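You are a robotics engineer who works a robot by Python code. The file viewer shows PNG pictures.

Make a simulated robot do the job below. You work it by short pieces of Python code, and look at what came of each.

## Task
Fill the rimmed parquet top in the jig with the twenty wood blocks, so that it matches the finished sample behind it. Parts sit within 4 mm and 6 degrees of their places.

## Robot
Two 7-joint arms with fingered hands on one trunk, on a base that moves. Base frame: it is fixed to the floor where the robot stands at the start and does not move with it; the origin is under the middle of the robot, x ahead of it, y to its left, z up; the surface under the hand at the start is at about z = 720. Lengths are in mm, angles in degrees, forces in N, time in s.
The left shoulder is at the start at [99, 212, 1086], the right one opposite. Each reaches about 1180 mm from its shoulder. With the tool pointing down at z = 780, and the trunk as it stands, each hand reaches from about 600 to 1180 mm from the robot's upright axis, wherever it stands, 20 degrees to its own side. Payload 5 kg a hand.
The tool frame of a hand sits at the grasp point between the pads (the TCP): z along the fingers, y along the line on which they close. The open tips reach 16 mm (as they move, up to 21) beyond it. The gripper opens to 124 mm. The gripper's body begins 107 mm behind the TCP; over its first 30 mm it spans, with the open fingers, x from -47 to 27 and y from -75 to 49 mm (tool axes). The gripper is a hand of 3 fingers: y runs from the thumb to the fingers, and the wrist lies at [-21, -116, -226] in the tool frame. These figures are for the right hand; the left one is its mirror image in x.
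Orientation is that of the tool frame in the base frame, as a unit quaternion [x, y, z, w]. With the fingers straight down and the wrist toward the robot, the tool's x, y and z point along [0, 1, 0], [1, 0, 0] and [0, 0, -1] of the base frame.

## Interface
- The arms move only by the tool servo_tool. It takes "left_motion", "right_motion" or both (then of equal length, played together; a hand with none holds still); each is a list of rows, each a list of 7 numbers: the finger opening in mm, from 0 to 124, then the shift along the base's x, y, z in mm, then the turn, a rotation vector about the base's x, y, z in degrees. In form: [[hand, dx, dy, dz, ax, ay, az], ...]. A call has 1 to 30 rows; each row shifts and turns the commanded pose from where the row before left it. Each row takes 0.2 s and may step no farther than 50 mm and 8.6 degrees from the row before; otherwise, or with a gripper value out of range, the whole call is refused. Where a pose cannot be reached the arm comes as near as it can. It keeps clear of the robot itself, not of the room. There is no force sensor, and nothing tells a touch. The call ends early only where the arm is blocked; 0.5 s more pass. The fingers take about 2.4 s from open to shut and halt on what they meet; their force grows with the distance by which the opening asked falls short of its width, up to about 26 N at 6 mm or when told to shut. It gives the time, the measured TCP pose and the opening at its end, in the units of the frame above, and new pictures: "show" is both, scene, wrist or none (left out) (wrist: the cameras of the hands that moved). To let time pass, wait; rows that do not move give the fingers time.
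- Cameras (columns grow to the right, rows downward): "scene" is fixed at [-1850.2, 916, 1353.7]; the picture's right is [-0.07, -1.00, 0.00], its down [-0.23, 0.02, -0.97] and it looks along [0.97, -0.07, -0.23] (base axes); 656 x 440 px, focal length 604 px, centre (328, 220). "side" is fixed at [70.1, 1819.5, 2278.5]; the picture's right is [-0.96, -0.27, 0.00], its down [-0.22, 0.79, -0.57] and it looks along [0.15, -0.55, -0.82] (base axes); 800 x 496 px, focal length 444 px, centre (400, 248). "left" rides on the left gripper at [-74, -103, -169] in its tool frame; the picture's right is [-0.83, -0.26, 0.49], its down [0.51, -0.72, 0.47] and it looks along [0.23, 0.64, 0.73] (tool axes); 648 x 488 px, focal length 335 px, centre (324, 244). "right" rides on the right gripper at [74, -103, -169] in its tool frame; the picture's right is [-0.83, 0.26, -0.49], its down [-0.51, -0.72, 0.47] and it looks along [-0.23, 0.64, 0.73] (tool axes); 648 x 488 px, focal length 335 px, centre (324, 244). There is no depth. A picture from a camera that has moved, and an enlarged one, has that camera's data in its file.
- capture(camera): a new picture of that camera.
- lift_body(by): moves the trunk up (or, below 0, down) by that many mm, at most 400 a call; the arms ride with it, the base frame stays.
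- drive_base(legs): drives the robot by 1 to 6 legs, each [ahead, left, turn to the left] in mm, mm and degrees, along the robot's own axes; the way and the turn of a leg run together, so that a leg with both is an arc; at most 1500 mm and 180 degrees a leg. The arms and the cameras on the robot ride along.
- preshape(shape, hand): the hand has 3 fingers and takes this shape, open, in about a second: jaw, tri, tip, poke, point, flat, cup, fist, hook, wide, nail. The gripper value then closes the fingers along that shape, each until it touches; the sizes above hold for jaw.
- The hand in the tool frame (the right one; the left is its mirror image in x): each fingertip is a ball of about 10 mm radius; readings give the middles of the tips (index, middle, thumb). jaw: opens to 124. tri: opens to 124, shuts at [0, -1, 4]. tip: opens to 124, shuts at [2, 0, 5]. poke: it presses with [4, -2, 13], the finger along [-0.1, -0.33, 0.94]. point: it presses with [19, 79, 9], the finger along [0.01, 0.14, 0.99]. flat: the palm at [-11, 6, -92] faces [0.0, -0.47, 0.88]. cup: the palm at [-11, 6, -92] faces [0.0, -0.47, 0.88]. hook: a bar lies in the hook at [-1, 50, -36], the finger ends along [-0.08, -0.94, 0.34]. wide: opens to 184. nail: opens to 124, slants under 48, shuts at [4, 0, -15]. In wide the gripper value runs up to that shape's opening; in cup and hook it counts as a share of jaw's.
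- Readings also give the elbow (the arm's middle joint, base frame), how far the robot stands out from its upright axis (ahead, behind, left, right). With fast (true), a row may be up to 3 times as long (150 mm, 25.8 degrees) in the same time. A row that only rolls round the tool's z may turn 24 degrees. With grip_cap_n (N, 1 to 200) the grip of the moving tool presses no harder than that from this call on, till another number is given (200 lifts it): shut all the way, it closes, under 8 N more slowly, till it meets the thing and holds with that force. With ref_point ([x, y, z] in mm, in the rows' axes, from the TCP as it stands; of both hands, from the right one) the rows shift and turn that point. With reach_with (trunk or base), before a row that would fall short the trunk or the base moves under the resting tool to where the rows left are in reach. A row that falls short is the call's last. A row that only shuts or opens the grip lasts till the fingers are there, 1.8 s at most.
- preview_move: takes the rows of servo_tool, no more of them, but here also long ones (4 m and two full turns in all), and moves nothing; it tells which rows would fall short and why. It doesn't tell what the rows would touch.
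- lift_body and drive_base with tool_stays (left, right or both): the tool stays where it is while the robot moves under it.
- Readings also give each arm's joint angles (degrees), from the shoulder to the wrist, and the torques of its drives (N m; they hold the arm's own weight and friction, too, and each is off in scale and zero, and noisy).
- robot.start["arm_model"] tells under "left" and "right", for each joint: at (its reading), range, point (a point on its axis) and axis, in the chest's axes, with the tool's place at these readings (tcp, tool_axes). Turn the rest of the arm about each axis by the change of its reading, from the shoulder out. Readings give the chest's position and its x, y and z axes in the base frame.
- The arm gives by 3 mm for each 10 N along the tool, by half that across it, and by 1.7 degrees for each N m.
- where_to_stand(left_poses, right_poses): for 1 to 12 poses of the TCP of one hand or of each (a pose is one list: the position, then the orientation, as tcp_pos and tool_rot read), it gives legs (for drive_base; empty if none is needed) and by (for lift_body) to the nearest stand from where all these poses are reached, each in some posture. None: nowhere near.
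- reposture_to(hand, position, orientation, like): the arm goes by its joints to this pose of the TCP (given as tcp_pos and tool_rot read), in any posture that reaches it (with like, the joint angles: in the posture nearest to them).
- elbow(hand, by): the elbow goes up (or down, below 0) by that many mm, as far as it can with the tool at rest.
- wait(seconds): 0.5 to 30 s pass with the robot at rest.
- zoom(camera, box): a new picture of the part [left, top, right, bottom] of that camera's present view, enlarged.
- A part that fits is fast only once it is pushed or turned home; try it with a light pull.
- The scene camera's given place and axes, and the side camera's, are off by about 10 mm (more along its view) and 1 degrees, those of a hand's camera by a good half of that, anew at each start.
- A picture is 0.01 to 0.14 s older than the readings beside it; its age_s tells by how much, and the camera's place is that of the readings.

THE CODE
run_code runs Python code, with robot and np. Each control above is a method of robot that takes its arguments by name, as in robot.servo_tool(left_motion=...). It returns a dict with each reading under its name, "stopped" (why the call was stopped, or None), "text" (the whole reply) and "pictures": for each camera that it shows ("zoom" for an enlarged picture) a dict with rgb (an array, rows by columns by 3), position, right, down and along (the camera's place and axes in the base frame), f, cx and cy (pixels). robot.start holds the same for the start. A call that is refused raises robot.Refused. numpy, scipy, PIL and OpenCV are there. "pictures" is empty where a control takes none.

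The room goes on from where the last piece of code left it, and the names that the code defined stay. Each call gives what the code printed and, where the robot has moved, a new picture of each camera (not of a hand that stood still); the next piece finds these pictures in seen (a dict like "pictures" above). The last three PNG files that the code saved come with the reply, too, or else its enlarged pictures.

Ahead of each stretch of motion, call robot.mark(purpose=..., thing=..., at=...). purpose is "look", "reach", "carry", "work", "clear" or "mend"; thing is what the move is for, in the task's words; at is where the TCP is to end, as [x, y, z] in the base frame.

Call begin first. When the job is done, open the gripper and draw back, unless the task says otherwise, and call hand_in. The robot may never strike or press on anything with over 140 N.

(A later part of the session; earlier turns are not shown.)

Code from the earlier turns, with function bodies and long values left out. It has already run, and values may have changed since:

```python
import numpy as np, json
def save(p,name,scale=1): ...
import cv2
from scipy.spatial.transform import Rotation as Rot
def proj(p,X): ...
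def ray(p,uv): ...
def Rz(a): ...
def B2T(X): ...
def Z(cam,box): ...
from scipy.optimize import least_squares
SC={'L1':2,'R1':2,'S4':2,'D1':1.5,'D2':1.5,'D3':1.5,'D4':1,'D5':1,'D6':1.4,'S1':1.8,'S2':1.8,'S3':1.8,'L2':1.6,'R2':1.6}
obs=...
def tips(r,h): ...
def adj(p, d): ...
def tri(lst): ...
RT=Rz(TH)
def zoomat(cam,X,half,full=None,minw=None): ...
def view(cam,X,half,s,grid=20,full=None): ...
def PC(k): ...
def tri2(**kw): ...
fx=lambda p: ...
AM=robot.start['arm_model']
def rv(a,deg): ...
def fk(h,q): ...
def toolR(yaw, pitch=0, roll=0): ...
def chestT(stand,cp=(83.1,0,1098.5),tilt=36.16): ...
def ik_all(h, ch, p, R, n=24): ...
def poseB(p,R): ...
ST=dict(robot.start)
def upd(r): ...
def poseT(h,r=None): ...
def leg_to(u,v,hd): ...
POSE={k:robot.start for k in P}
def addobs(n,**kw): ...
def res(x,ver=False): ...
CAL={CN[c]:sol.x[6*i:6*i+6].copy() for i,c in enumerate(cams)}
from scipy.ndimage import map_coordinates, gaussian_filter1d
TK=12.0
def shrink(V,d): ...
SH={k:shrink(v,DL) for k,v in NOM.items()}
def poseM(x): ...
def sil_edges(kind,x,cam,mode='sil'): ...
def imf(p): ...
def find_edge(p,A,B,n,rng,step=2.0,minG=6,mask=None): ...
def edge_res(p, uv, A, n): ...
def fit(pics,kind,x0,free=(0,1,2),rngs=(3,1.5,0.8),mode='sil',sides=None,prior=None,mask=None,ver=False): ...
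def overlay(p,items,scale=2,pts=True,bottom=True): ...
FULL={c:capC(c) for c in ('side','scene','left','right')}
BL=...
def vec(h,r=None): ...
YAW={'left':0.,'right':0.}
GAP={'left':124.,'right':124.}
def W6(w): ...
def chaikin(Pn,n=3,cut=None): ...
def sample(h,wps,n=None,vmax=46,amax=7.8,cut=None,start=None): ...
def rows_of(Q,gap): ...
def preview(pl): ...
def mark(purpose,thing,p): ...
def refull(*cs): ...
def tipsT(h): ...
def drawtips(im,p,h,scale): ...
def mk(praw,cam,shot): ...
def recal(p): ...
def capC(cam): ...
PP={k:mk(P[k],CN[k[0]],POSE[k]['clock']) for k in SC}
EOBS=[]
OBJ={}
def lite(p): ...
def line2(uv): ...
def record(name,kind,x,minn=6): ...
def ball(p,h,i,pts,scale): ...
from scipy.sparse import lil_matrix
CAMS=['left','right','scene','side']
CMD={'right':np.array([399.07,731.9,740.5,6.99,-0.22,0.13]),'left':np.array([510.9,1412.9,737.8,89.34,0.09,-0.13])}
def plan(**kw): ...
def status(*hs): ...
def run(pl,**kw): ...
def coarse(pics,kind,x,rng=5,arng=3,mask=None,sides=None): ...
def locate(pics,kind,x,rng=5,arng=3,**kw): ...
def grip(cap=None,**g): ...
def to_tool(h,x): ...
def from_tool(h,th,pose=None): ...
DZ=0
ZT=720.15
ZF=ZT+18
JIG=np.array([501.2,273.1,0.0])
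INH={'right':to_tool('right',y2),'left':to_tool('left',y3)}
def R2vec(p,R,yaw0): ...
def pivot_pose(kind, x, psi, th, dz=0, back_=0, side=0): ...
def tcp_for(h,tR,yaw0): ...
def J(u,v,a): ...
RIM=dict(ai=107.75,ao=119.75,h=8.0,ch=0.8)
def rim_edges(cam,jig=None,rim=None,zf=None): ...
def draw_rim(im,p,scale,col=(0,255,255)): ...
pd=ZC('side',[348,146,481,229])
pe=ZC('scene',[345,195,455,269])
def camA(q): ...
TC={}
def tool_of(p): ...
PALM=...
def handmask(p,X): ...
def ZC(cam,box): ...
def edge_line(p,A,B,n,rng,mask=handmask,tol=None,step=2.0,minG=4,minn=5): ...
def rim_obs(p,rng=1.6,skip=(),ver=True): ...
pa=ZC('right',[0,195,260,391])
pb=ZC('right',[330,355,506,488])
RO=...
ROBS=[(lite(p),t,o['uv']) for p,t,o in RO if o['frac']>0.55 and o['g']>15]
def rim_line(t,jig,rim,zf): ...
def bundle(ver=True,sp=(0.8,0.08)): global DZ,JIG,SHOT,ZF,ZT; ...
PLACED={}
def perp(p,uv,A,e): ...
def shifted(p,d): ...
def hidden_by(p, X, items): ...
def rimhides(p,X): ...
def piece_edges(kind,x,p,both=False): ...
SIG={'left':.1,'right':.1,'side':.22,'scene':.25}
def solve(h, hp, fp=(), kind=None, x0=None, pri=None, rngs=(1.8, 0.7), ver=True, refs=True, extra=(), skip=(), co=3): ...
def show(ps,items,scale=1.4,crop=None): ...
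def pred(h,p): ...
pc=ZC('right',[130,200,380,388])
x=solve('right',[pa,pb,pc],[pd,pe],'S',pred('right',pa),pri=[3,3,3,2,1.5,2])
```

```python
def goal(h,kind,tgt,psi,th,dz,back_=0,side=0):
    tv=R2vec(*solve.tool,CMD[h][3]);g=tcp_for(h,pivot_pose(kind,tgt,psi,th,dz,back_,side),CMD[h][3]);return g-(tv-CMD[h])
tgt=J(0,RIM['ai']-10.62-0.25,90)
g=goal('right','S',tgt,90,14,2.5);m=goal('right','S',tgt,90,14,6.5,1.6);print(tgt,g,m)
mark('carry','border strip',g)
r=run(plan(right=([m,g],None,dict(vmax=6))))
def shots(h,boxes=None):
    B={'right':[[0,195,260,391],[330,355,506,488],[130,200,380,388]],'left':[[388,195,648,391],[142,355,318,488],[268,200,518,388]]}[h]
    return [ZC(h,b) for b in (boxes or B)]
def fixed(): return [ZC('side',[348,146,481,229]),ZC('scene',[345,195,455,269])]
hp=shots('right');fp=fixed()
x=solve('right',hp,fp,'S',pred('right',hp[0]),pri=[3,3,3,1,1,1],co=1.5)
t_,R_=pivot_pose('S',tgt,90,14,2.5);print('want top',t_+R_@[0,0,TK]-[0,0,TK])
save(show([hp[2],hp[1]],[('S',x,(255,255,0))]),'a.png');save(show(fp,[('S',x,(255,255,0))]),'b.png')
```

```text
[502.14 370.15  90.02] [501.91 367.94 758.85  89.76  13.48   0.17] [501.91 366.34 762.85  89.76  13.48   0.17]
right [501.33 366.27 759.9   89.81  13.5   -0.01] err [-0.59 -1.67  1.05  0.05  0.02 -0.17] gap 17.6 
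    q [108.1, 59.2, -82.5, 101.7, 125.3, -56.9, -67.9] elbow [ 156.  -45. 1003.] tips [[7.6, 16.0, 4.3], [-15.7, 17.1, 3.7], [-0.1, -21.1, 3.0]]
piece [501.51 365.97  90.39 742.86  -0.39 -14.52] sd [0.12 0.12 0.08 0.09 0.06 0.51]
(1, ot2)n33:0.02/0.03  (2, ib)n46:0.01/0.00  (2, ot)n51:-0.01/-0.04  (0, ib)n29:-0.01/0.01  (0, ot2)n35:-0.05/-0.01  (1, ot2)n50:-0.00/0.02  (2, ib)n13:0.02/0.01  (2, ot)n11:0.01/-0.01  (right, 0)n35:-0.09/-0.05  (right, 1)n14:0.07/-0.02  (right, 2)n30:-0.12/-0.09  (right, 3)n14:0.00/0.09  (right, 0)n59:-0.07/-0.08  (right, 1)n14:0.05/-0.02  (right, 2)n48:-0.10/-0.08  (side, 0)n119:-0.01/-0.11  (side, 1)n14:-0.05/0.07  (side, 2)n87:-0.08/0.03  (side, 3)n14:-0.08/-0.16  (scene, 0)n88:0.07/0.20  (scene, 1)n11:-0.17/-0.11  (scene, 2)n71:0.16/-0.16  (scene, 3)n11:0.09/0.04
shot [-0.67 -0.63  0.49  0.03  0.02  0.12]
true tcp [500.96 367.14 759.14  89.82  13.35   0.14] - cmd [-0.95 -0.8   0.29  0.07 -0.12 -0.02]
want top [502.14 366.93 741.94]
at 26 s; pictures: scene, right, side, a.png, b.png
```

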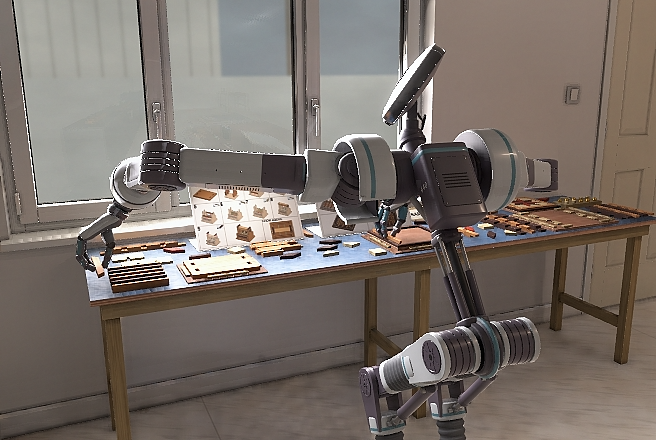

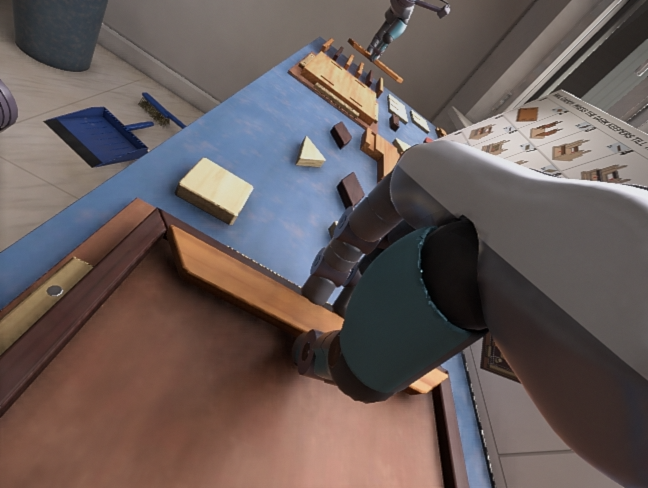

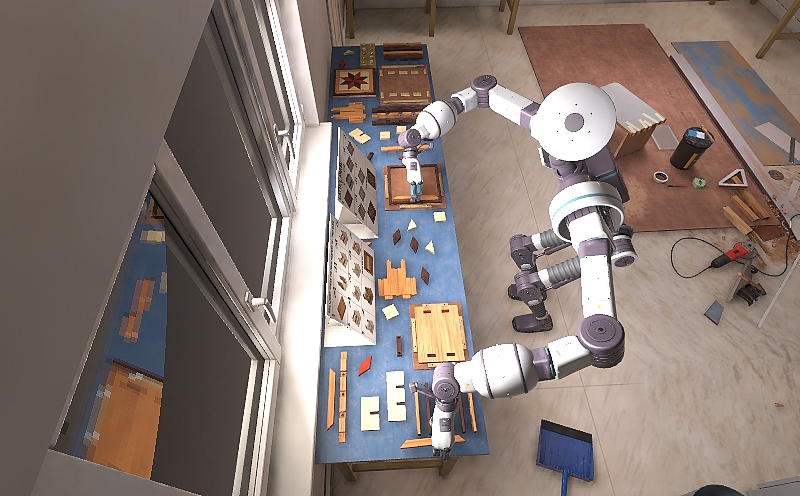

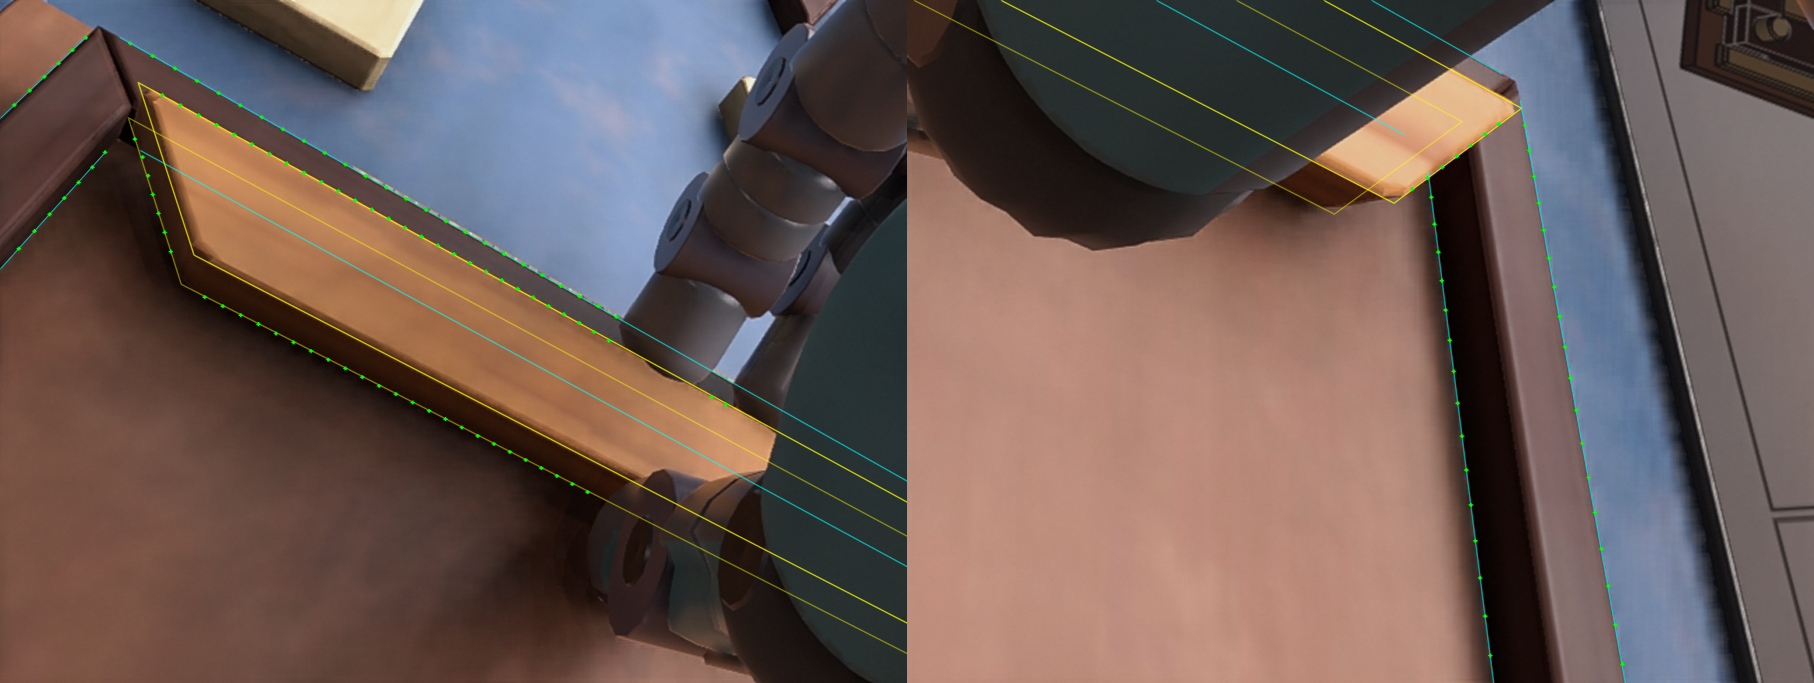

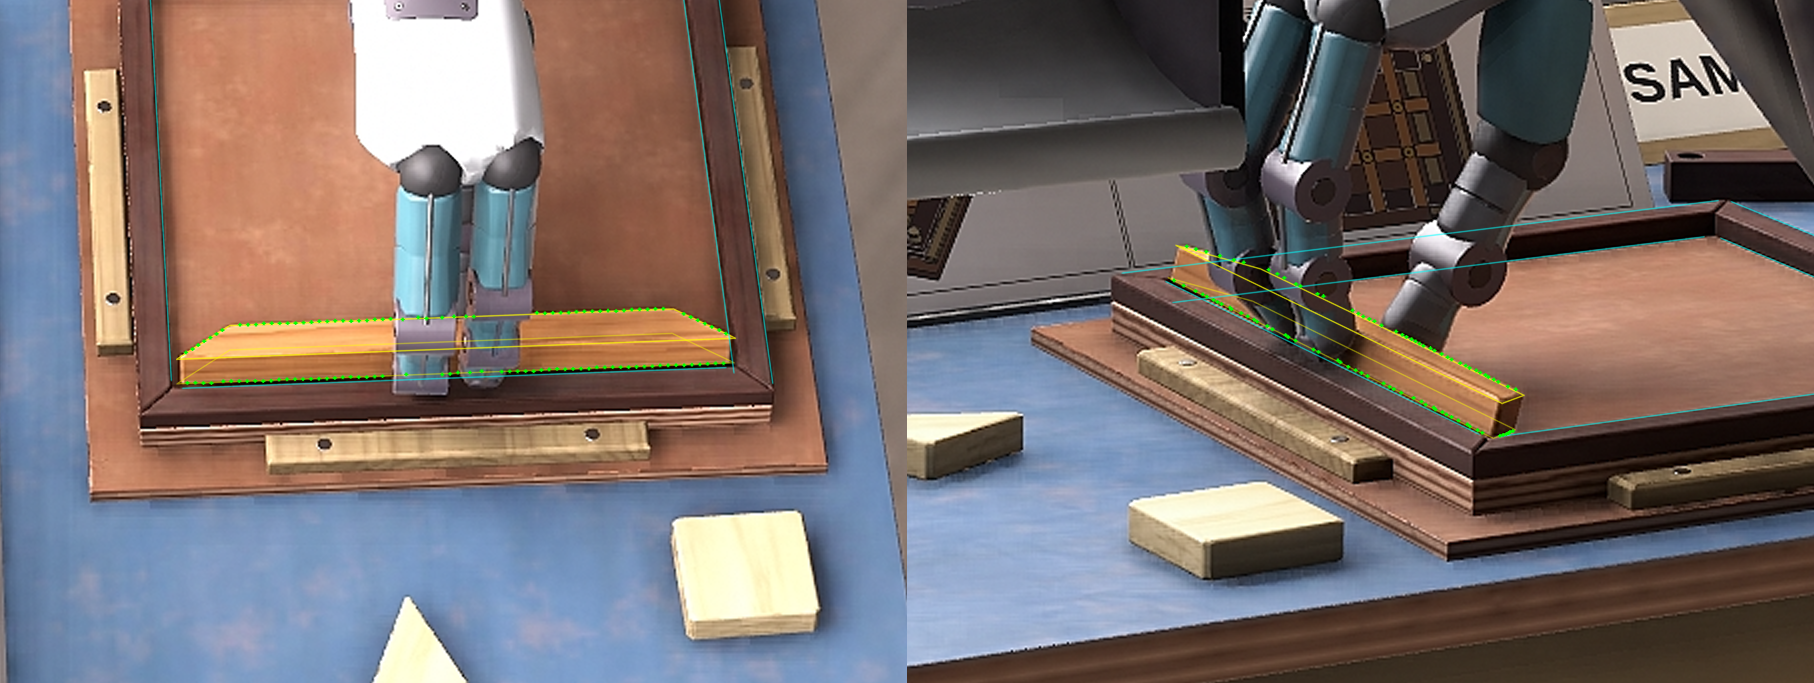

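```python
g=CMD['right']+[0.6,0.9,0,-0.35,0,0]
r=run(plan(right=([g],None)))
hp=shots('right');fp=fixed()
x=solve('right',hp,fp,'S',pred('right',hp[0]),pri=[3,3,3,1,1,1],co=1.5)
mark('clear','border strip',g)
r=grip(right=29)
hp=shots('right');fp=fixed()
x=solve('right',hp,fp,'S',[*tgt,ZF,0,0],pri=[3,3,3,.5,.3,1],co=2.5)
save(show([hp[2],hp[1]],[('S',x,(255,255,0))]),'a.png');save(show(fp,[('S',x,(255,255,0))]),'b.png')
```

```text
right [502.29 367.84 759.8   89.31  13.18   0.22] err [-0.23 -0.99  0.95 -0.1  -0.3   0.05] gap 17.1 
    q [108.2, 59.1, -82.6, 101.8, 124.9, -56.6, -67.1] elbow [ 159.  -45. 1004.] tips [[8.7, 16.0, 5.3], [-16.4, 17.0, 5.5], [1.0, -21.1, 3.9]]
piece [501.95 367.7   89.79 742.83   0.19 -14.82] sd [0.12 0.12 0.09 0.11 0.08 0.51]
(1, ot2)n34:0.02/0.03  (2, ib)n45:0.01/0.00  (2, ot)n50:-0.02/-0.04  (0, ib)n29:0.00/0.02  (0, ot2)n35:-0.04/-0.01  (1, ot2)n51:0.01/0.02  (2, ib)n12:0.00/0.02  (2, ot)n9:0.01/-0.01  (right, 0)n35:-0.09/-0.08  (right, 1)n14:0.02/0.01  (right, 2)n31:-0.11/-0.11  (right, 3)n14:-0.00/0.08  (right, 0)n58:-0.04/-0.11  (right, 1)n14:0.03/0.04  (right, 2)n47:-0.10/-0.11  (side, 0)n122:0.14/0.06  (side, 1)n14:0.02/0.18  (side, 2)n96:-0.01/0.12  (side, 3)n14:0.07/0.01  (scene, 0)n103:0.14/0.24  (scene, 1)n14:-0.30/-0.32  (scene, 2)n63:-0.05/-0.12
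shot [-0.47 -1.86  1.1   0.06  0.04  0.02]
true tcp [501.72 368.72 759.15  89.43  13.12   0.19] - cmd [-0.79 -0.12  0.3   0.02 -0.35  0.03]
right [502.36 368.98 761.3   89.31  13.29   0.2 ] err [-0.15  0.14  2.45 -0.1  -0.19  0.04] gap 29.0 
    q [108.2, 59.1, -82.5, 101.9, 124.9, -56.5, -67.1] elbow [ 159.  -45. 1004.] tips [[9.5, 22.8, 4.8], [-15.9, 23.2, 4.1], [0.4, -26.2, 2.8]]
piece [501.86 369.23  90.19 738.17  -0.04  -0.56] sd [0.13 0.12 0.08 0.11 0.08 0.53]
(1, ot2)n34:0.01/0.00  (2, ib)n44:0.01/0.02  (2, ot)n49:-0.01/-0.03  (0, ib)n30:-0.01/0.03  (0, ot2)n36:-0.04/0.02  (1, ot2)n59:0.02/-0.01  (2, ib)n11:0.03/0.02  (2, ot)n9:0.01/-0.00  (right, 0)n38:-0.05/-0.07  (right, 1)n14:-0.03/0.00  (right, 2)n32:-0.09/-0.03  (right, 0)n78:-0.04/-0.08  (right, 1)n14:-0.04/0.02  (right, 2)n49:-0.06/-0.02  (side, 1)n14:0.16/0.19  (side, 2)n95:-0.13/-0.04  (side, 3)n14:0.01/-0.01  (scene, 2)n78:-0.09/0.05
shot [-0.34 -1.95  1.17  0.04  0.    0.03]
true tcp [501.59 369.55 759.75  89.38  13.18   0.21] - cmd [-0.92  0.71  0.9  -0.03 -0.3   0.04]
at 28 s; pictures: scene, right, side, a.png, b.png
```

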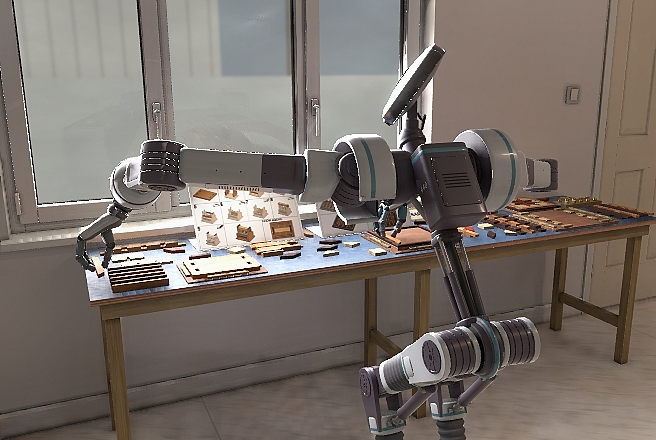

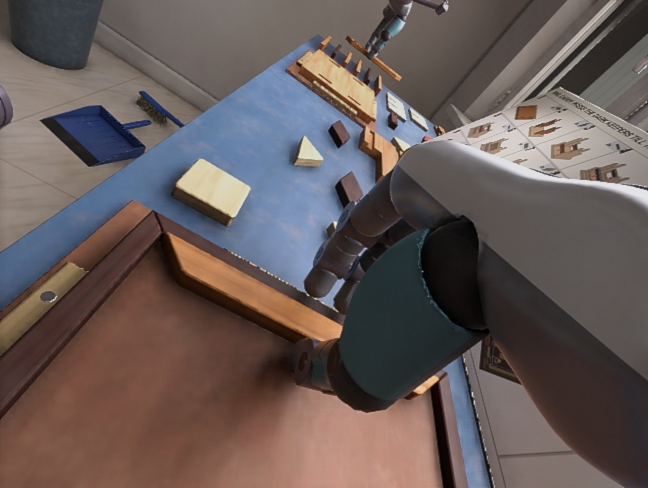

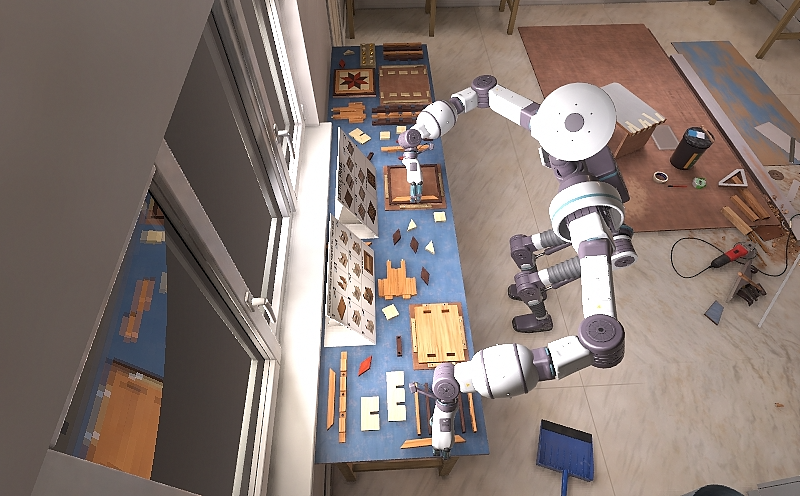

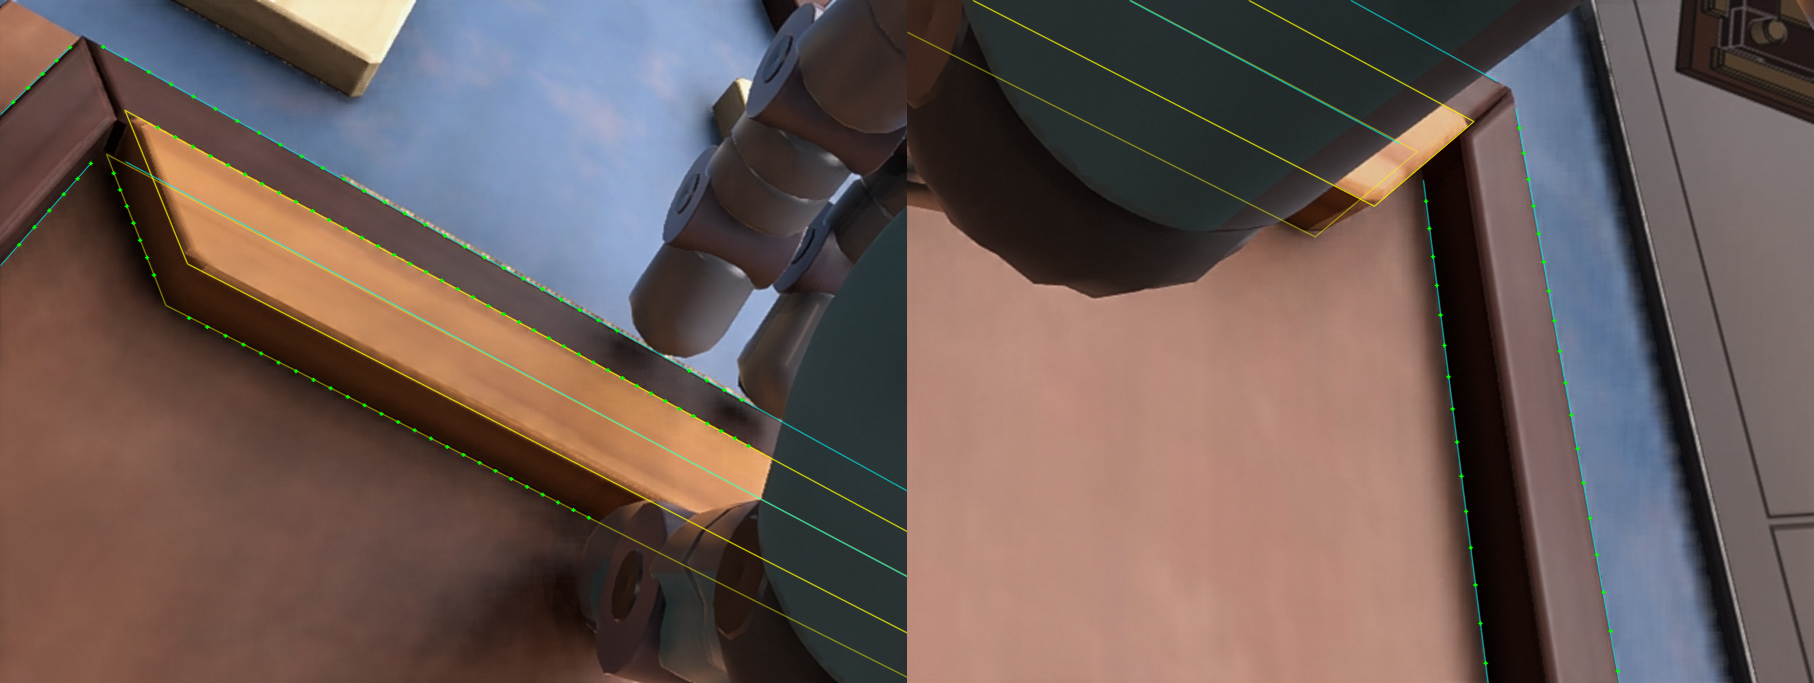

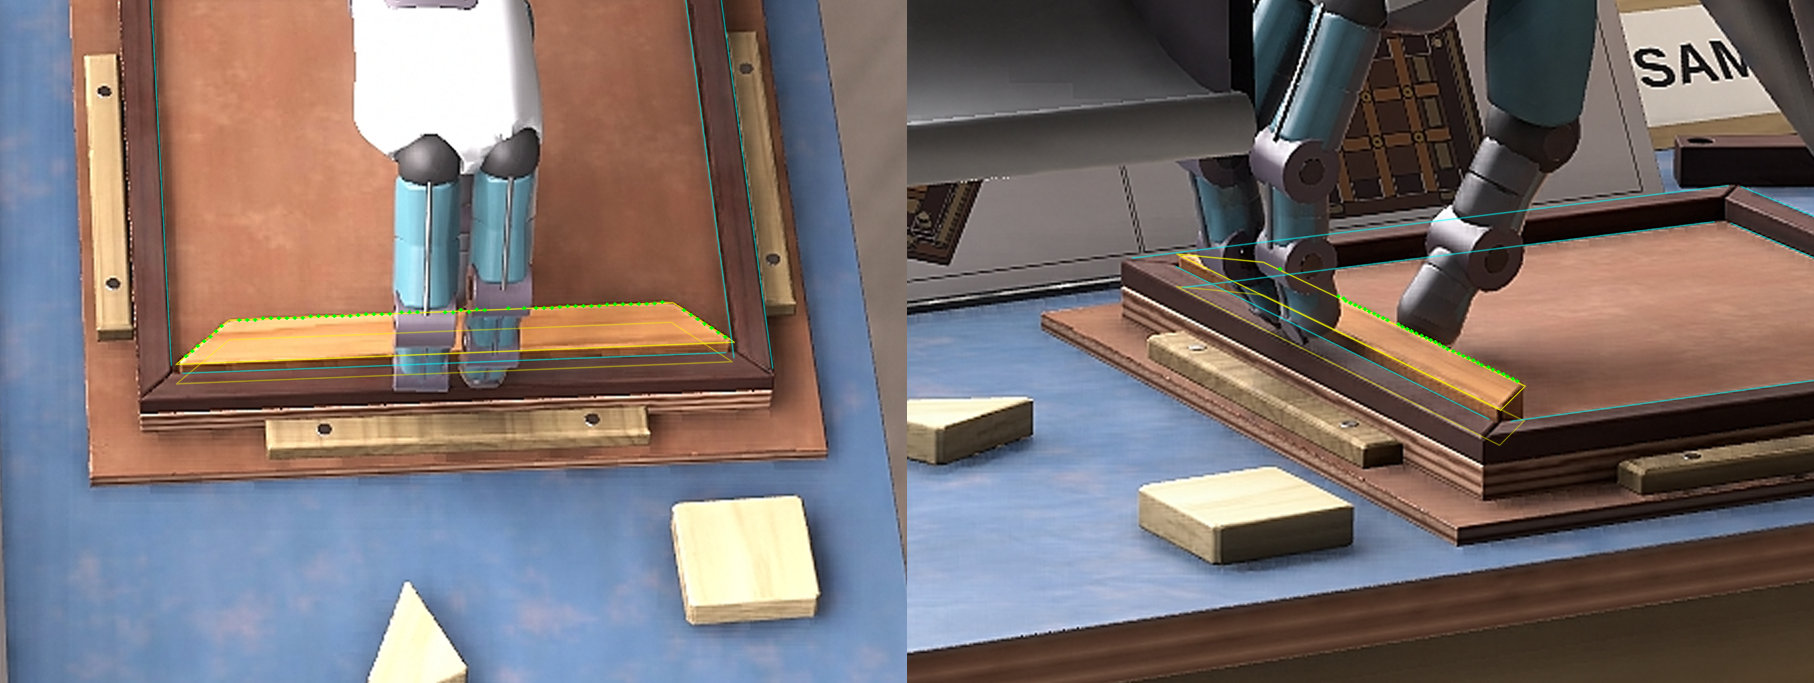

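```python
# keep this view for the calibration
def keep(name=None,kind=None,x=None):
    for o in solve.O:
        if o[0]=='ref' and o[2]['n']>=15: ROBS.append((lite(o[1]),o[5],o[2]['uv']))
        if o[0]=='pc' and name and o[2]['n']>=8 and o[1]['cam']!='scene':
            e=o[4];EOBS.append((lite(o[1]),name,o[3],np.array([e[1],-e[0],0]),o[2]['uv']))
    if name: OBJ[name]=(kind,np.array(x))
keep('S1@0','S',x)
PLACED['left strip']=('S',np.array([x[0],370.3,90.0,738.1,0,0]))
c=CMD['right']
mark('work','border strip',c+[0,4.8,1,0,0,0])
r=run(plan(right=([c+[0,4.9,1.2,0,0,0]],None,dict(n=2))))
hp=shots('right');fp=fixed();PLACED.clear()
x=solve('right',hp,fp,'S',[x[0],370.2,90,738.1,0,0],pri=[3,3,3,.5,.3,1],co=1.5)
PLACED['left strip']=('S',np.r_[x[:3],738.1,0,0]);keep('S1@1','S',x)
# left strip in hand
pb=ZC('left',[270,185,520,373]);pb2=ZC('left',[170,340,278,421]);t,R=tool_of(pb)
y=locate(pb,'S',from_tool('left',INH['left']),mask=handmask)
y=solve('left',[pb,pb2],[],'S',y,pri=[3,3,3,1,1.5,1],refs=False);print(INH['left'][0])
```

```text
right [501.71 371.74 760.9   89.32  13.27   0.09] err [-0.8  -2.    0.85 -0.08 -0.2  -0.08] gap 29.0 
    q [108.4, 58.8, -82.5, 102.1, 124.5, -56.4, -66.4] elbow [ 160.  -42. 1005.] tips [[9.5, 22.8, 4.8], [-15.9, 23.2, 4.1], [0.8, -28.9, 3.6]]
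piece [501.84 369.26  90.23 738.19  -0.06  -0.58] sd [0.13 0.12 0.08 0.1  0.08 0.55]
(1, ot)n35:-0.00/0.03  (2, ib)n42:0.00/-0.02  (2, ot)n47:0.00/-0.03  (0, ib)n28:0.05/-0.00  (0, ot2)n34:0.01/-0.05  (1, ot)n67:-0.04/0.02  (2, ib)n9:0.10/-0.00  (2, ot)n6:0.02/0.01  (right, 0)n39:-0.04/-0.07  (right, 1)n14:-0.01/-0.02  (right, 2)n34:-0.09/-0.04  (right, 3)n14:0.03/0.01  (right, 0)n79:-0.01/-0.08  (right, 1)n14:-0.00/0.00  (right, 2)n47:-0.08/-0.02  (side, 1)n14:0.18/0.22  (side, 2)n98:-0.10/-0.06  (side, 3)n14:-0.03/0.01  (scene, 2)n83:-0.10/0.04
shot [ 0.05 -1.33  0.47  0.05 -0.    0.01]
true tcp [501.86 373.4  761.34  89.36  13.15   0.1 ] - cmd [-0.66 -0.34  1.28 -0.05 -0.32 -0.07]
piece [ 523.64 1407.98   92.26  760.15   -0.55   -0.29] sd [0.94 0.94 0.43 1.07 0.69 0.96]
(left, 0)n67:-0.04/0.03  (left, 2)n58:0.05/-0.05  (left, 3)n14:-0.03/0.03
shot [ 0.  0. -0. -0.  0.  0.]
true tcp [ 507.72 1409.57  774.96   89.98   -0.11    0.2 ] - cmd [-0.58  0.27 -1.44 -0.02 -0.11  0.2 ]
[-16.09  -1.5   14.76]
at 29 s; pictures: scene, right, side, 206_zoom.png, 207_zoom.png, 208_zoom.png
```

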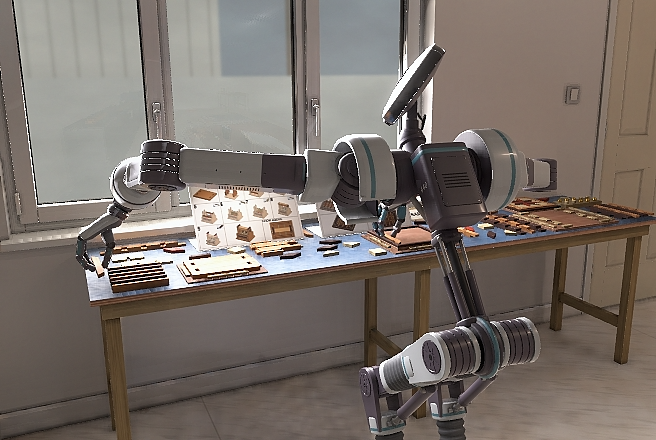

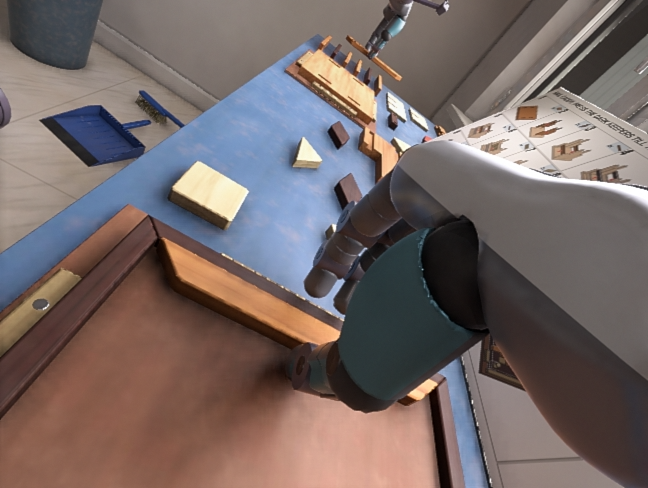

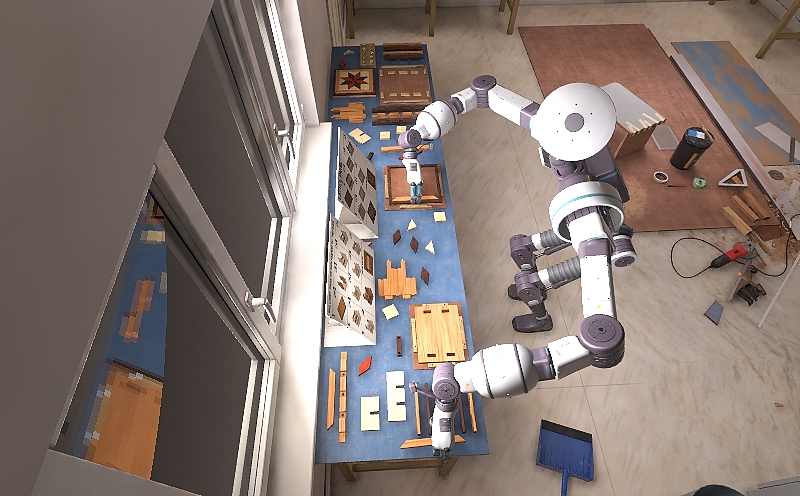

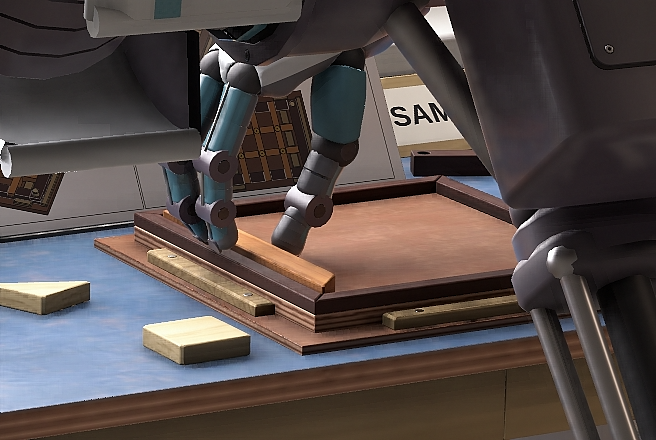

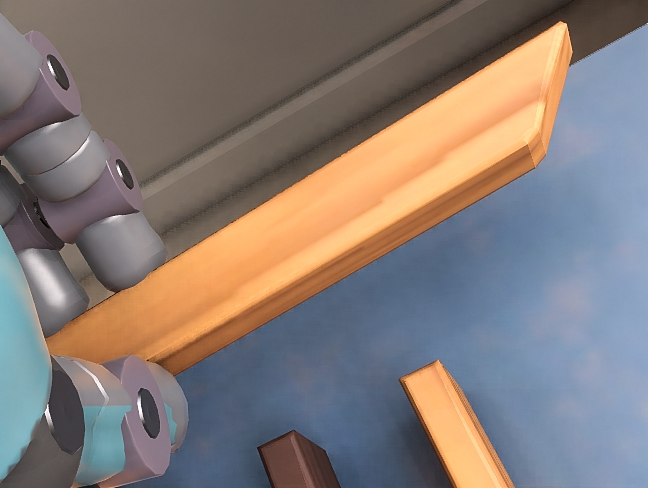

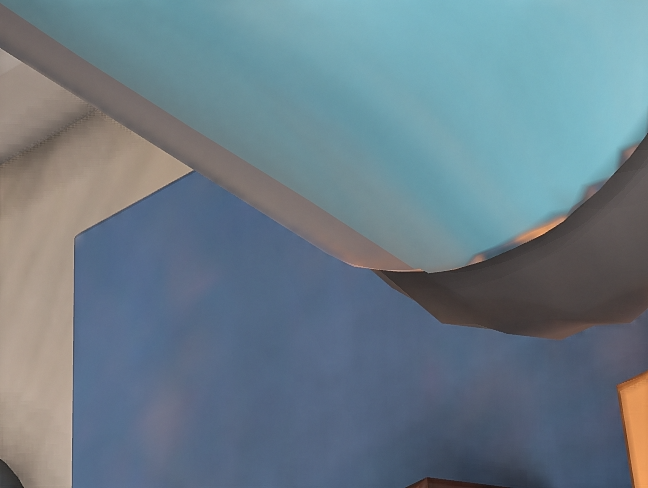

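```python
def cat(*pls):
    out={}
    for h in pls[0]:
        out[h]=(np.vstack([pls[0][h][0]]+[p[h][0][1:] for p in pls[1:]]),sum([p[h][1] for p in pls],[]))
    return out
def hold(h,n,pose=None,gap=None):
    Q=np.tile(CMD[h] if pose is None else pose,(n+1,1));return (Q,rows_of(Q,GAP[h] if gap is None else gap))
def seg(h,wps,gap=None,start=None,**o):
    Q=sample(h,wps,start=CMD[h] if start is None else start,**o);return (Q,rows_of(Q,GAP[h] if gap is None else gap))
def join(*ss): return (np.vstack([ss[0][0]]+[s[0][1:] for s in ss[1:]]),sum([s[1] for s in ss],[]))
def both(**kw):
    # pad the shorter with rest rows at its end
    n=max(len(s[1]) for s in kw.values())
    return {h:(s if len(s[1])==n else join(s,hold(h,n-len(s[1]),s[0][-1],s[1][-1][0]))) for h,s in kw.items()}
ZF=738.1;RIM['h']=8.0
c=CMD['right'];c1=c+[0,0,4,0,0,0]
q3=BL['Q3'][1];hvR=[q3[0],q3[1],768,q3[2],2,0]
sR=join(seg('right',[c1],n=2),hold('right',1,c1),seg('right',[c1+[0,-4,55,0,0,0],[q3[0]-10,q3[1]+10,825,q3[2]+8,3],hvR],gap=[29,29]+[60]*15,start=c1,n=17))
tgt=J(RIM['ai']-10.62-0.5,0,0)
hvL=tcp_for('left',pivot_pose('S',tgt,0,12,dz=14,back_=4),0);print(hvL)
sL=seg('left',[[508,1400,830,88],[500,900,850,45,4],[hvL[0]-15,hvL[1]+30,830,hvL[3]+2,hvL[4]],hvL],vmax=47)
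pl=both(right=sR,left=sL);preview(pl)
```

```text
[593.75 289.03 769.41  -2.3   11.57   1.22]
27 rows: left hand would fall short: row 20, 21, 22, 23, 24, 25, 26, 27 (row 20: joint 2 at its end (1 is at the shoulder); short by 35.0 mm and 3.0 degrees; another posture of the arm reaches the last pose; with reach_with the robot looks for a place from which the rows are in reach)
left fingertips at the last pose, as now bent (base frame): [[488.0, 462.0, 769.0], [480.0, 486.0, 768.0], [450.0, 460.0, 762.0]]
right fingertips at the last pose, as now bent (base frame): [[639.0, 133.0, 764.0], [646.0, 109.0, 764.0], [592.0, 111.0, 763.0]]
at 29 s; pictures: scene, side
```

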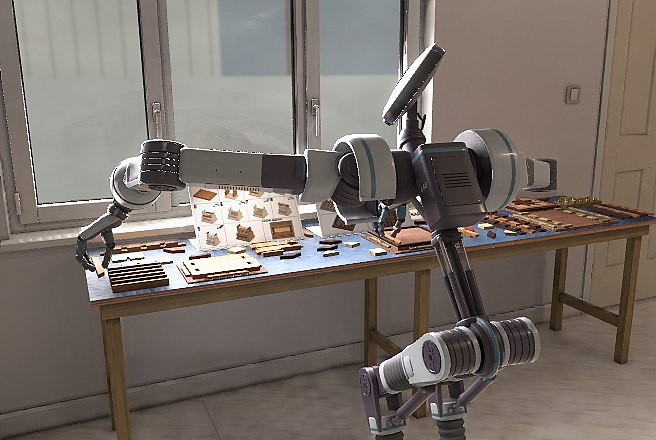

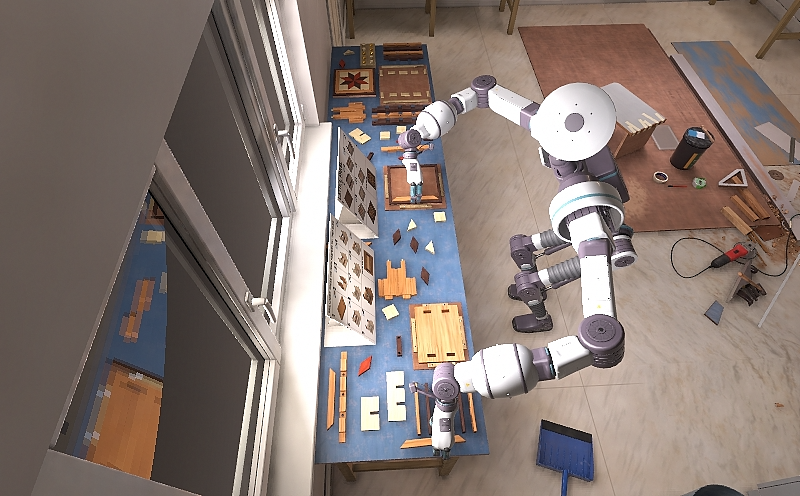

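```python
def chestNow():
    return B2T(ST['chest position']),RT.T@np.array(ST['chest axes']).T
ch=chestNow()
def fkT(h,q):
    p,R,pts,_=fk(h,q);return ch[0]+ch[1]@p,ch[1]@R,ch[0]+pts@ch[1].T
print(fkT('left',ST['left_joint angles'])[0],vec('left'))
def ik_near(h,pose,q0,fix=None):
    Rt=toolR(*pose[3:]);rng=np.array(AM[h]['range'])
    def f(q):
        p,R,_=fkT(h,q);return np.r_[p-pose[:3],Rot.from_matrix(Rt@R.T).as_rotvec()*300,(q-q0)*0.002]
    s=least_squares(f,np.clip(q0,rng[:,0]+.1,rng[:,1]-.1),bounds=(rng[:,0],rng[:,1]));return s.x,np.linalg.norm(s.fun[:6])
def jpath(h,qa,qb,n=10):
    for s in np.linspace(0,1,n+1):
        p,R,pts=fkT(h,qa+(qb-qa)*s);ends=[p+R@[a,0,15] for a in(-125,95)]
        print(round(s,1),R2vec(p,R,30).round(),'ends',np.round(ends).tolist(),'elbow',pts[3].round())
qa,e=ik_near('left',W6([508,1400,830,88]),np.array(ST['left_joint angles']));print(qa,e)
for pose in ([480,900,870,30],[520,560,850,5,5]):
    o=ik_all('left',ch,pose[:3],toolR(*pose[3:]));print(pose,[(round(a[0]),a[1].round()) for a in o[:3]])
    jpath('left',qa,o[0][1])
```

```text
[ 508.52 1410.8   776.38] [ 508.92 1410.2   775.7    90.15    0.04    0.23]
[  4.25  96.5   21.87  84.73  59.06 -81.74  95.07] 3.0309363203115696e-05
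[480, 900, 870, 30] [(10, array([110.,  75., -71., 134.,  52., -96.,  88.])), (10, array([109.,  75., -69., 134.,  52., -96.,  88.])), (10, array([107.,  75., -67., 134.,  52., -96.,  88.]))]
0.0 [ 508. 1400.  830.   88.   -0.    0.] ends [[633.0, 1396.0, 815.0], [413.0, 1403.0, 815.0]] elbow [  46. 1257. 1125.]
0.1 [ 498. 1370.  821.   85.   -2.    1.] ends [[622.0, 1358.0, 805.0], [403.0, 1377.0, 807.0]] elbow [  31. 1261. 1114.]
0.2 [ 493. 1331.  810.   81.   -3.    1.] ends [[616.0, 1312.0, 793.0], [398.0, 1345.0, 797.0]] elbow [  22. 1263. 1100.]
0.3 [ 492. 1285.  801.   77.   -5.    1.] ends [[613.0, 1256.0, 784.0], [399.0, 1306.0, 788.0]] elbow [  18. 1264. 1083.]
0.4 [ 495. 1233.  795.   72.   -6.    1.] ends [[613.0, 1192.0, 779.0], [404.0, 1261.0, 782.0]] elbow [  21. 1263. 1067.]
0.5 [ 500. 1176.  795.   66.   -7.   -0.] ends [[613.0, 1123.0, 781.0], [412.0, 1213.0, 780.0]] elbow [  30. 1261. 1052.]
0.6 [ 504. 1116.  801.   59.   -8.   -1.] ends [[610.0, 1050.0, 788.0], [421.0, 1163.0, 785.0]] elbow [  45. 1257. 1041.]
0.7 [ 505. 1056.  813.   52.   -7.   -2.] ends [[603.0, 978.0, 801.0], [429.0, 1112.0, 795.0]] elbow [  64. 1252. 1034.]
0.8 [502. 998. 829.  45.  -6.  -2.] ends [[590.0, 909.0, 818.0], [435.0, 1064.0, 811.0]] elbow [  85. 1246. 1034.]
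0.9 [494. 946. 849.  37.  -3.  -1.] ends [[569.0, 846.0, 837.0], [436.0, 1020.0, 832.0]] elbow [ 109. 1239. 1040.]
1.0 [480. 900. 870.  30.  -0.   0.] ends [[543.0, 792.0, 855.0], [433.0, 982.0, 855.0]] elbow [ 131. 1232. 1054.]
[520, 560, 850, 5, 5] [(19, array([128.,  36., -95., 125.,  47., -93.,  99.])), (19, array([129.,  36., -96., 125.,  48., -92., 100.])), (2, array([  62.,  -14.,  -19.,  125.,  -26., -113.,   11.]))]
0.0 [ 508. 1400.  830.   88.   -0.    0.] ends [[633.0, 1396.0, 815.0], [413.0, 1403.0, 815.0]] elbow [  46. 1257. 1125.]
0.1 [ 479. 1375.  778.   88.   -5.    0.] ends [[604.0, 1370.0, 762.0], [384.0, 1377.0, 763.0]] elbow [  19. 1264. 1083.]
0.2 [ 475. 1318.  724.   86.  -10.    0.] ends [[599.0, 1305.0, 708.0], [380.0, 1323.0, 709.0]] elbow [  12. 1262. 1034.]
0.3 [ 493. 1232.  681.   80.  -15.   -1.] ends [[615.0, 1207.0, 668.0], [398.0, 1244.0, 665.0]] elbow [  26. 1252.  984.]
0.4 [ 523. 1124.  660.   72.  -19.   -3.] ends [[642.0, 1083.0, 652.0], [431.0, 1147.0, 641.0]] elbow [  60. 1233.  943.]
0.5 [ 555. 1004.  664.   62.  -22.   -6.] ends [[666.0, 944.0, 663.0], [469.0, 1040.0, 641.0]] elbow [ 110. 1208.  915.]
0.6 [578. 882. 691.  50. -21. -10.] ends [[675.0, 802.0, 697.0], [501.0, 933.0, 662.0]] elbow [ 170. 1176.  908.]
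0.7 [583. 768. 732.  37. -17. -12.] ends [[662.0, 671.0, 743.0], [521.0, 834.0, 700.0]] elbow [ 234. 1139.  923.]
0.8 [572. 673. 778.  26. -11. -11.] ends [[628.0, 560.0, 787.0], [527.0, 751.0, 745.0]] elbow [ 294. 1099.  961.]
0.9 [548. 602. 818.  15.  -3.  -7.] ends [[580.0, 480.0, 819.0], [522.0, 690.0, 791.0]] elbow [ 343. 1056. 1019.]
1.0 [520. 560. 850.   5.   5.   0.] ends [[532.0, 436.0, 835.0], [513.0, 655.0, 835.0]] elbow [ 375. 1011. 1094.]
at 29 s; pictures: none, as the robot has not moved
```

```python
mid=W6([550,1030,875,42])
qa,e=ik_near('left',W6([508,1395,855,87]),np.array(ST['left_joint angles']))
qb,e=ik_near('left',mid,np.array([90,62,-52,110,50,-85,70.]));print(qb,e);jpath('left',qa,qb,5)
sL=join(hold('left',len(sR[1])-5),seg('left',[[508,1395,855,87]],n=5))
mark('reach','square block',hvR)
r=run(dict(right=sR,left=sL))
def repos(h,pose,like):
    q=poseB(pose[:3],toolR(*pose[3:]));r=upd(robot.reposture_to(hand=h,position=[float(a) for a in q[:3]],orientation=[float(a) for a in q[3:]],like=[float(a) for a in like]))
    CMD[h]=np.array(pose,float);YAW[h]=pose[3];status(h);return r
mark('carry','border strip',hvL)
r=repos('left',mid,qb)
pl={'left':seg('left',[[540,800,865,25,3],[hvL[0]-15,hvL[1]+30,835,hvL[3]+2,hvL[4]],hvL],vmax=47)};preview(pl)
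```

```text
[ 91.27  76.68 -48.72 118.78  49.72 -94.8   80.03] 1.9092153736821582e-05
0.0 [ 508. 1395.  855.   87.   -0.    0.] ends [[633.0, 1388.0, 840.0], [413.0, 1400.0, 840.0]] elbow [  40. 1259. 1121.]
0.2 [ 497. 1353.  841.   82.   -2.    1.] ends [[620.0, 1334.0, 824.0], [402.0, 1366.0, 827.0]] elbow [  21. 1263. 1097.]
0.4 [ 502. 1290.  828.   74.   -4.    1.] ends [[621.0, 1255.0, 811.0], [410.0, 1315.0, 815.0]] elbow [  20. 1263. 1068.]
0.6 [ 518. 1210.  826.   65.   -5.    0.] ends [[631.0, 1156.0, 811.0], [432.0, 1249.0, 812.0]] elbow [  36. 1259. 1041.]
0.8 [ 538. 1120.  842.   54.   -4.   -0.] ends [[638.0, 1046.0, 828.0], [460.0, 1176.0, 827.0]] elbow [  66. 1250. 1026.]
1.0 [ 550. 1030.  875.   42.   -0.    0.] ends [[634.0, 937.0, 860.0], [486.0, 1101.0, 860.0]] elbow [ 106. 1239. 1027.]
right [623.42 -88.89 767.9   -2.43   2.04  -0.05] err [-1.29 -1.42 -0.1   0.2   0.04 -0.05] gap 55.0 
    q [117.6, 72.9, -90.6, 79.8, 83.9, -42.2, 8.2] elbow [  65.  -90. 1065.] tips [[9.0, 39.7, 5.1], [-16.3, 38.4, 5.1], [0.3, -39.1, 4.2]]
left [ 507.53 1393.45  854.3    87.36    0.32   -0.16] err [-0.47 -1.55 -0.7   0.36  0.32 -0.16] gap 17.3 
    q [8.0, 95.9, 21.2, 85.7, 58.4, -84.2, 93.3] elbow [  40. 1257. 1126.] tips [[-8.8, 16.9, 4.3], [15.9, 16.6, 4.5], [-0.1, -20.4, 3.9]]
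Traceback (most recent call last):
  File "code46", line 12, in <module>
    r=repos('left',mid,qb)
  File "code46", line 9, in repos
    q=poseB(pose[:3],toolR(*pose[3:]));r=upd(robot.reposture_to(hand=h,position=[float(a) for a in q[:3]],orientation=[float(a) for a in q[3:]],like=[float(a) for a in like]))
                                             ~~~~~~~~~~~~~~~~~~^^^^^^^^^^^^^^^^^^^^^^^^^^^^^^^^^^^^^^^^^^^^^^^^^^^^^^^^^^^^^^^^^^^^^^^^^^^^^^^^^^^^^^^^^^^^^^^^^^^^^^^^^^^^^^^
Refused: it found no way there; nothing moved
at 34 s; pictures: scene, right, left, side
```

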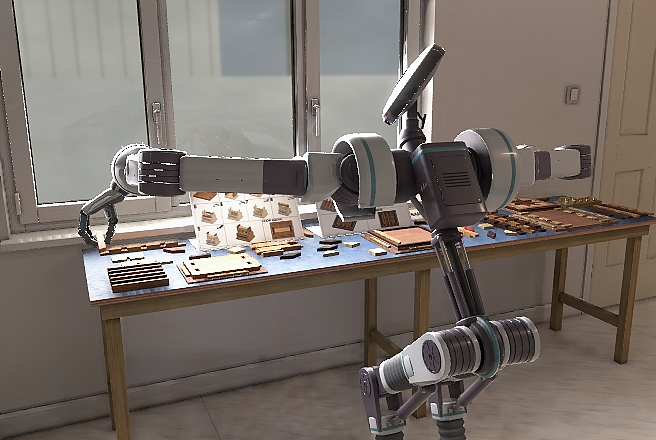

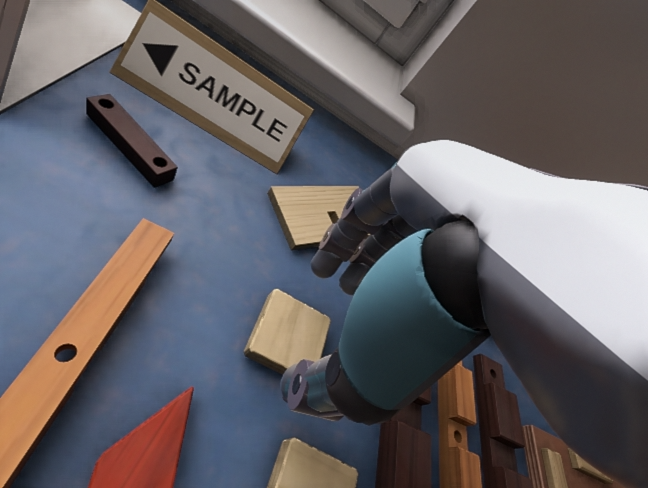

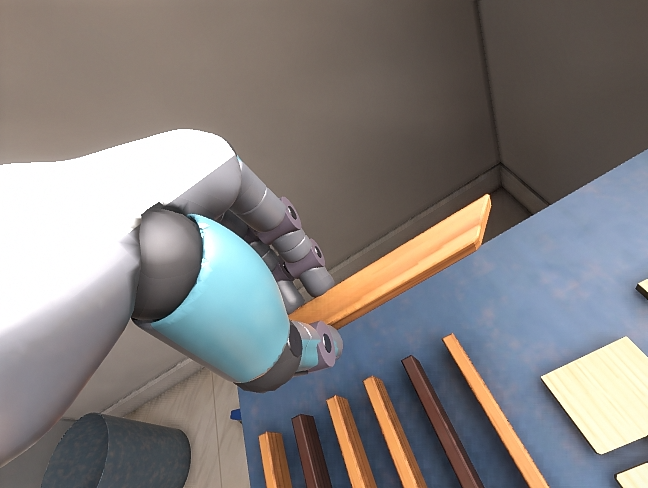

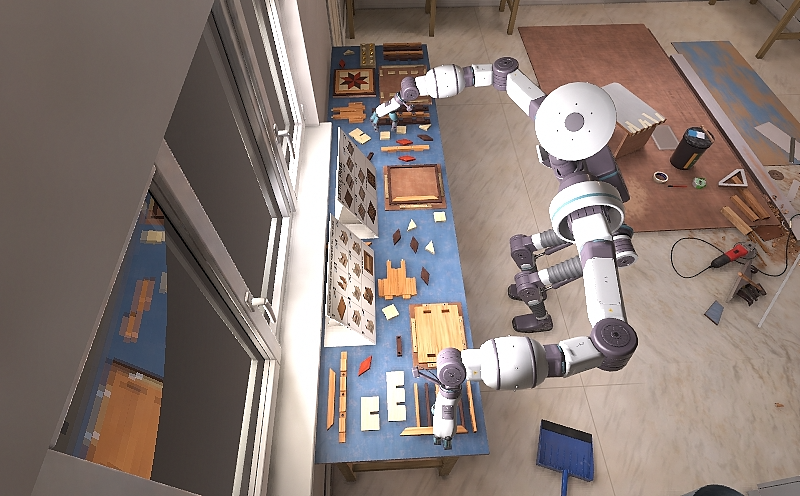

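```python
for wps in ([[380,1250,870,60],[380,950,880,30],[500,600,865,10,5]],
            [[330,1330,880,40],[400,1050,900,0],[520,650,880,0,5]],
            [[420,1300,930,20],[480,1000,950,0],[540,650,900,0,5]],
            [[300,1350,860,80],[330,1150,860,40],[480,800,870,10,5]]):
    pl={'left':seg('left',wps+[[hvL[0]-15,hvL[1]+30,835,hvL[3]+2,hvL[4]],hvL],vmax=49.5,amax=8.5)}
    Q=pl['left'][0];Q=Q[np.round(np.linspace(0,len(Q)-1,min(len(Q),31))).astype(int)]
    preview({'left':(Q,rows_of(Q,0))})
```

```text
27 rows: left hand would fall short: row 12, 13, 21, 22, 23, 24, 25, 26, 27 (row 12: joint 4 at its end (1 is at the shoulder); short by 48.0 mm and 4.0 degrees; another posture of the arm reaches the last pose; with reach_with the robot looks for a place from which the rows are in reach)
left fingertips at the last pose, as now bent (base frame): [[488.0, 462.0, 768.0], [480.0, 486.0, 768.0], [450.0, 460.0, 761.0]]
30 rows: left hand would fall short: row 24, 25, 26, 27, 28, 29, 30 (row 24: joint 2 at its end (1 is at the shoulder); short by 37.0 mm and 1.0 degrees; another posture of the arm reaches the last pose; with reach_with the robot looks for a place from which the rows are in reach)
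left fingertips at the last pose, as now bent (base frame): [[488.0, 462.0, 768.0], [480.0, 485.0, 767.0], [450.0, 460.0, 761.0]]
30 rows: left hand would fall short: row 24, 25, 26, 27, 28, 29, 30 (row 24: joint 2 at its end (1 is at the shoulder); short by 41.0 mm and 1.0 degrees; another posture of the arm reaches the last pose; with reach_with the robot looks for a place from which the rows are in reach)
left fingertips at the last pose, as now bent (base frame): [[488.0, 462.0, 769.0], [480.0, 486.0, 768.0], [450.0, 460.0, 761.0]]
29 rows: left hand would fall short: row 23, 24, 25, 26, 27, 28, 29 (row 23: joint 2 at its end (1 is at the shoulder); short by 42.0 mm and 1.0 degrees; another posture of the arm reaches the last pose; with reach_with the robot looks for a place from which the rows are in reach)
left fingertips at the last pose, as now bent (base frame): [[488.0, 462.0, 768.0], [480.0, 486.0, 768.0], [450.0, 460.0, 761.0]]
at 34 s; pictures: scene, side
```

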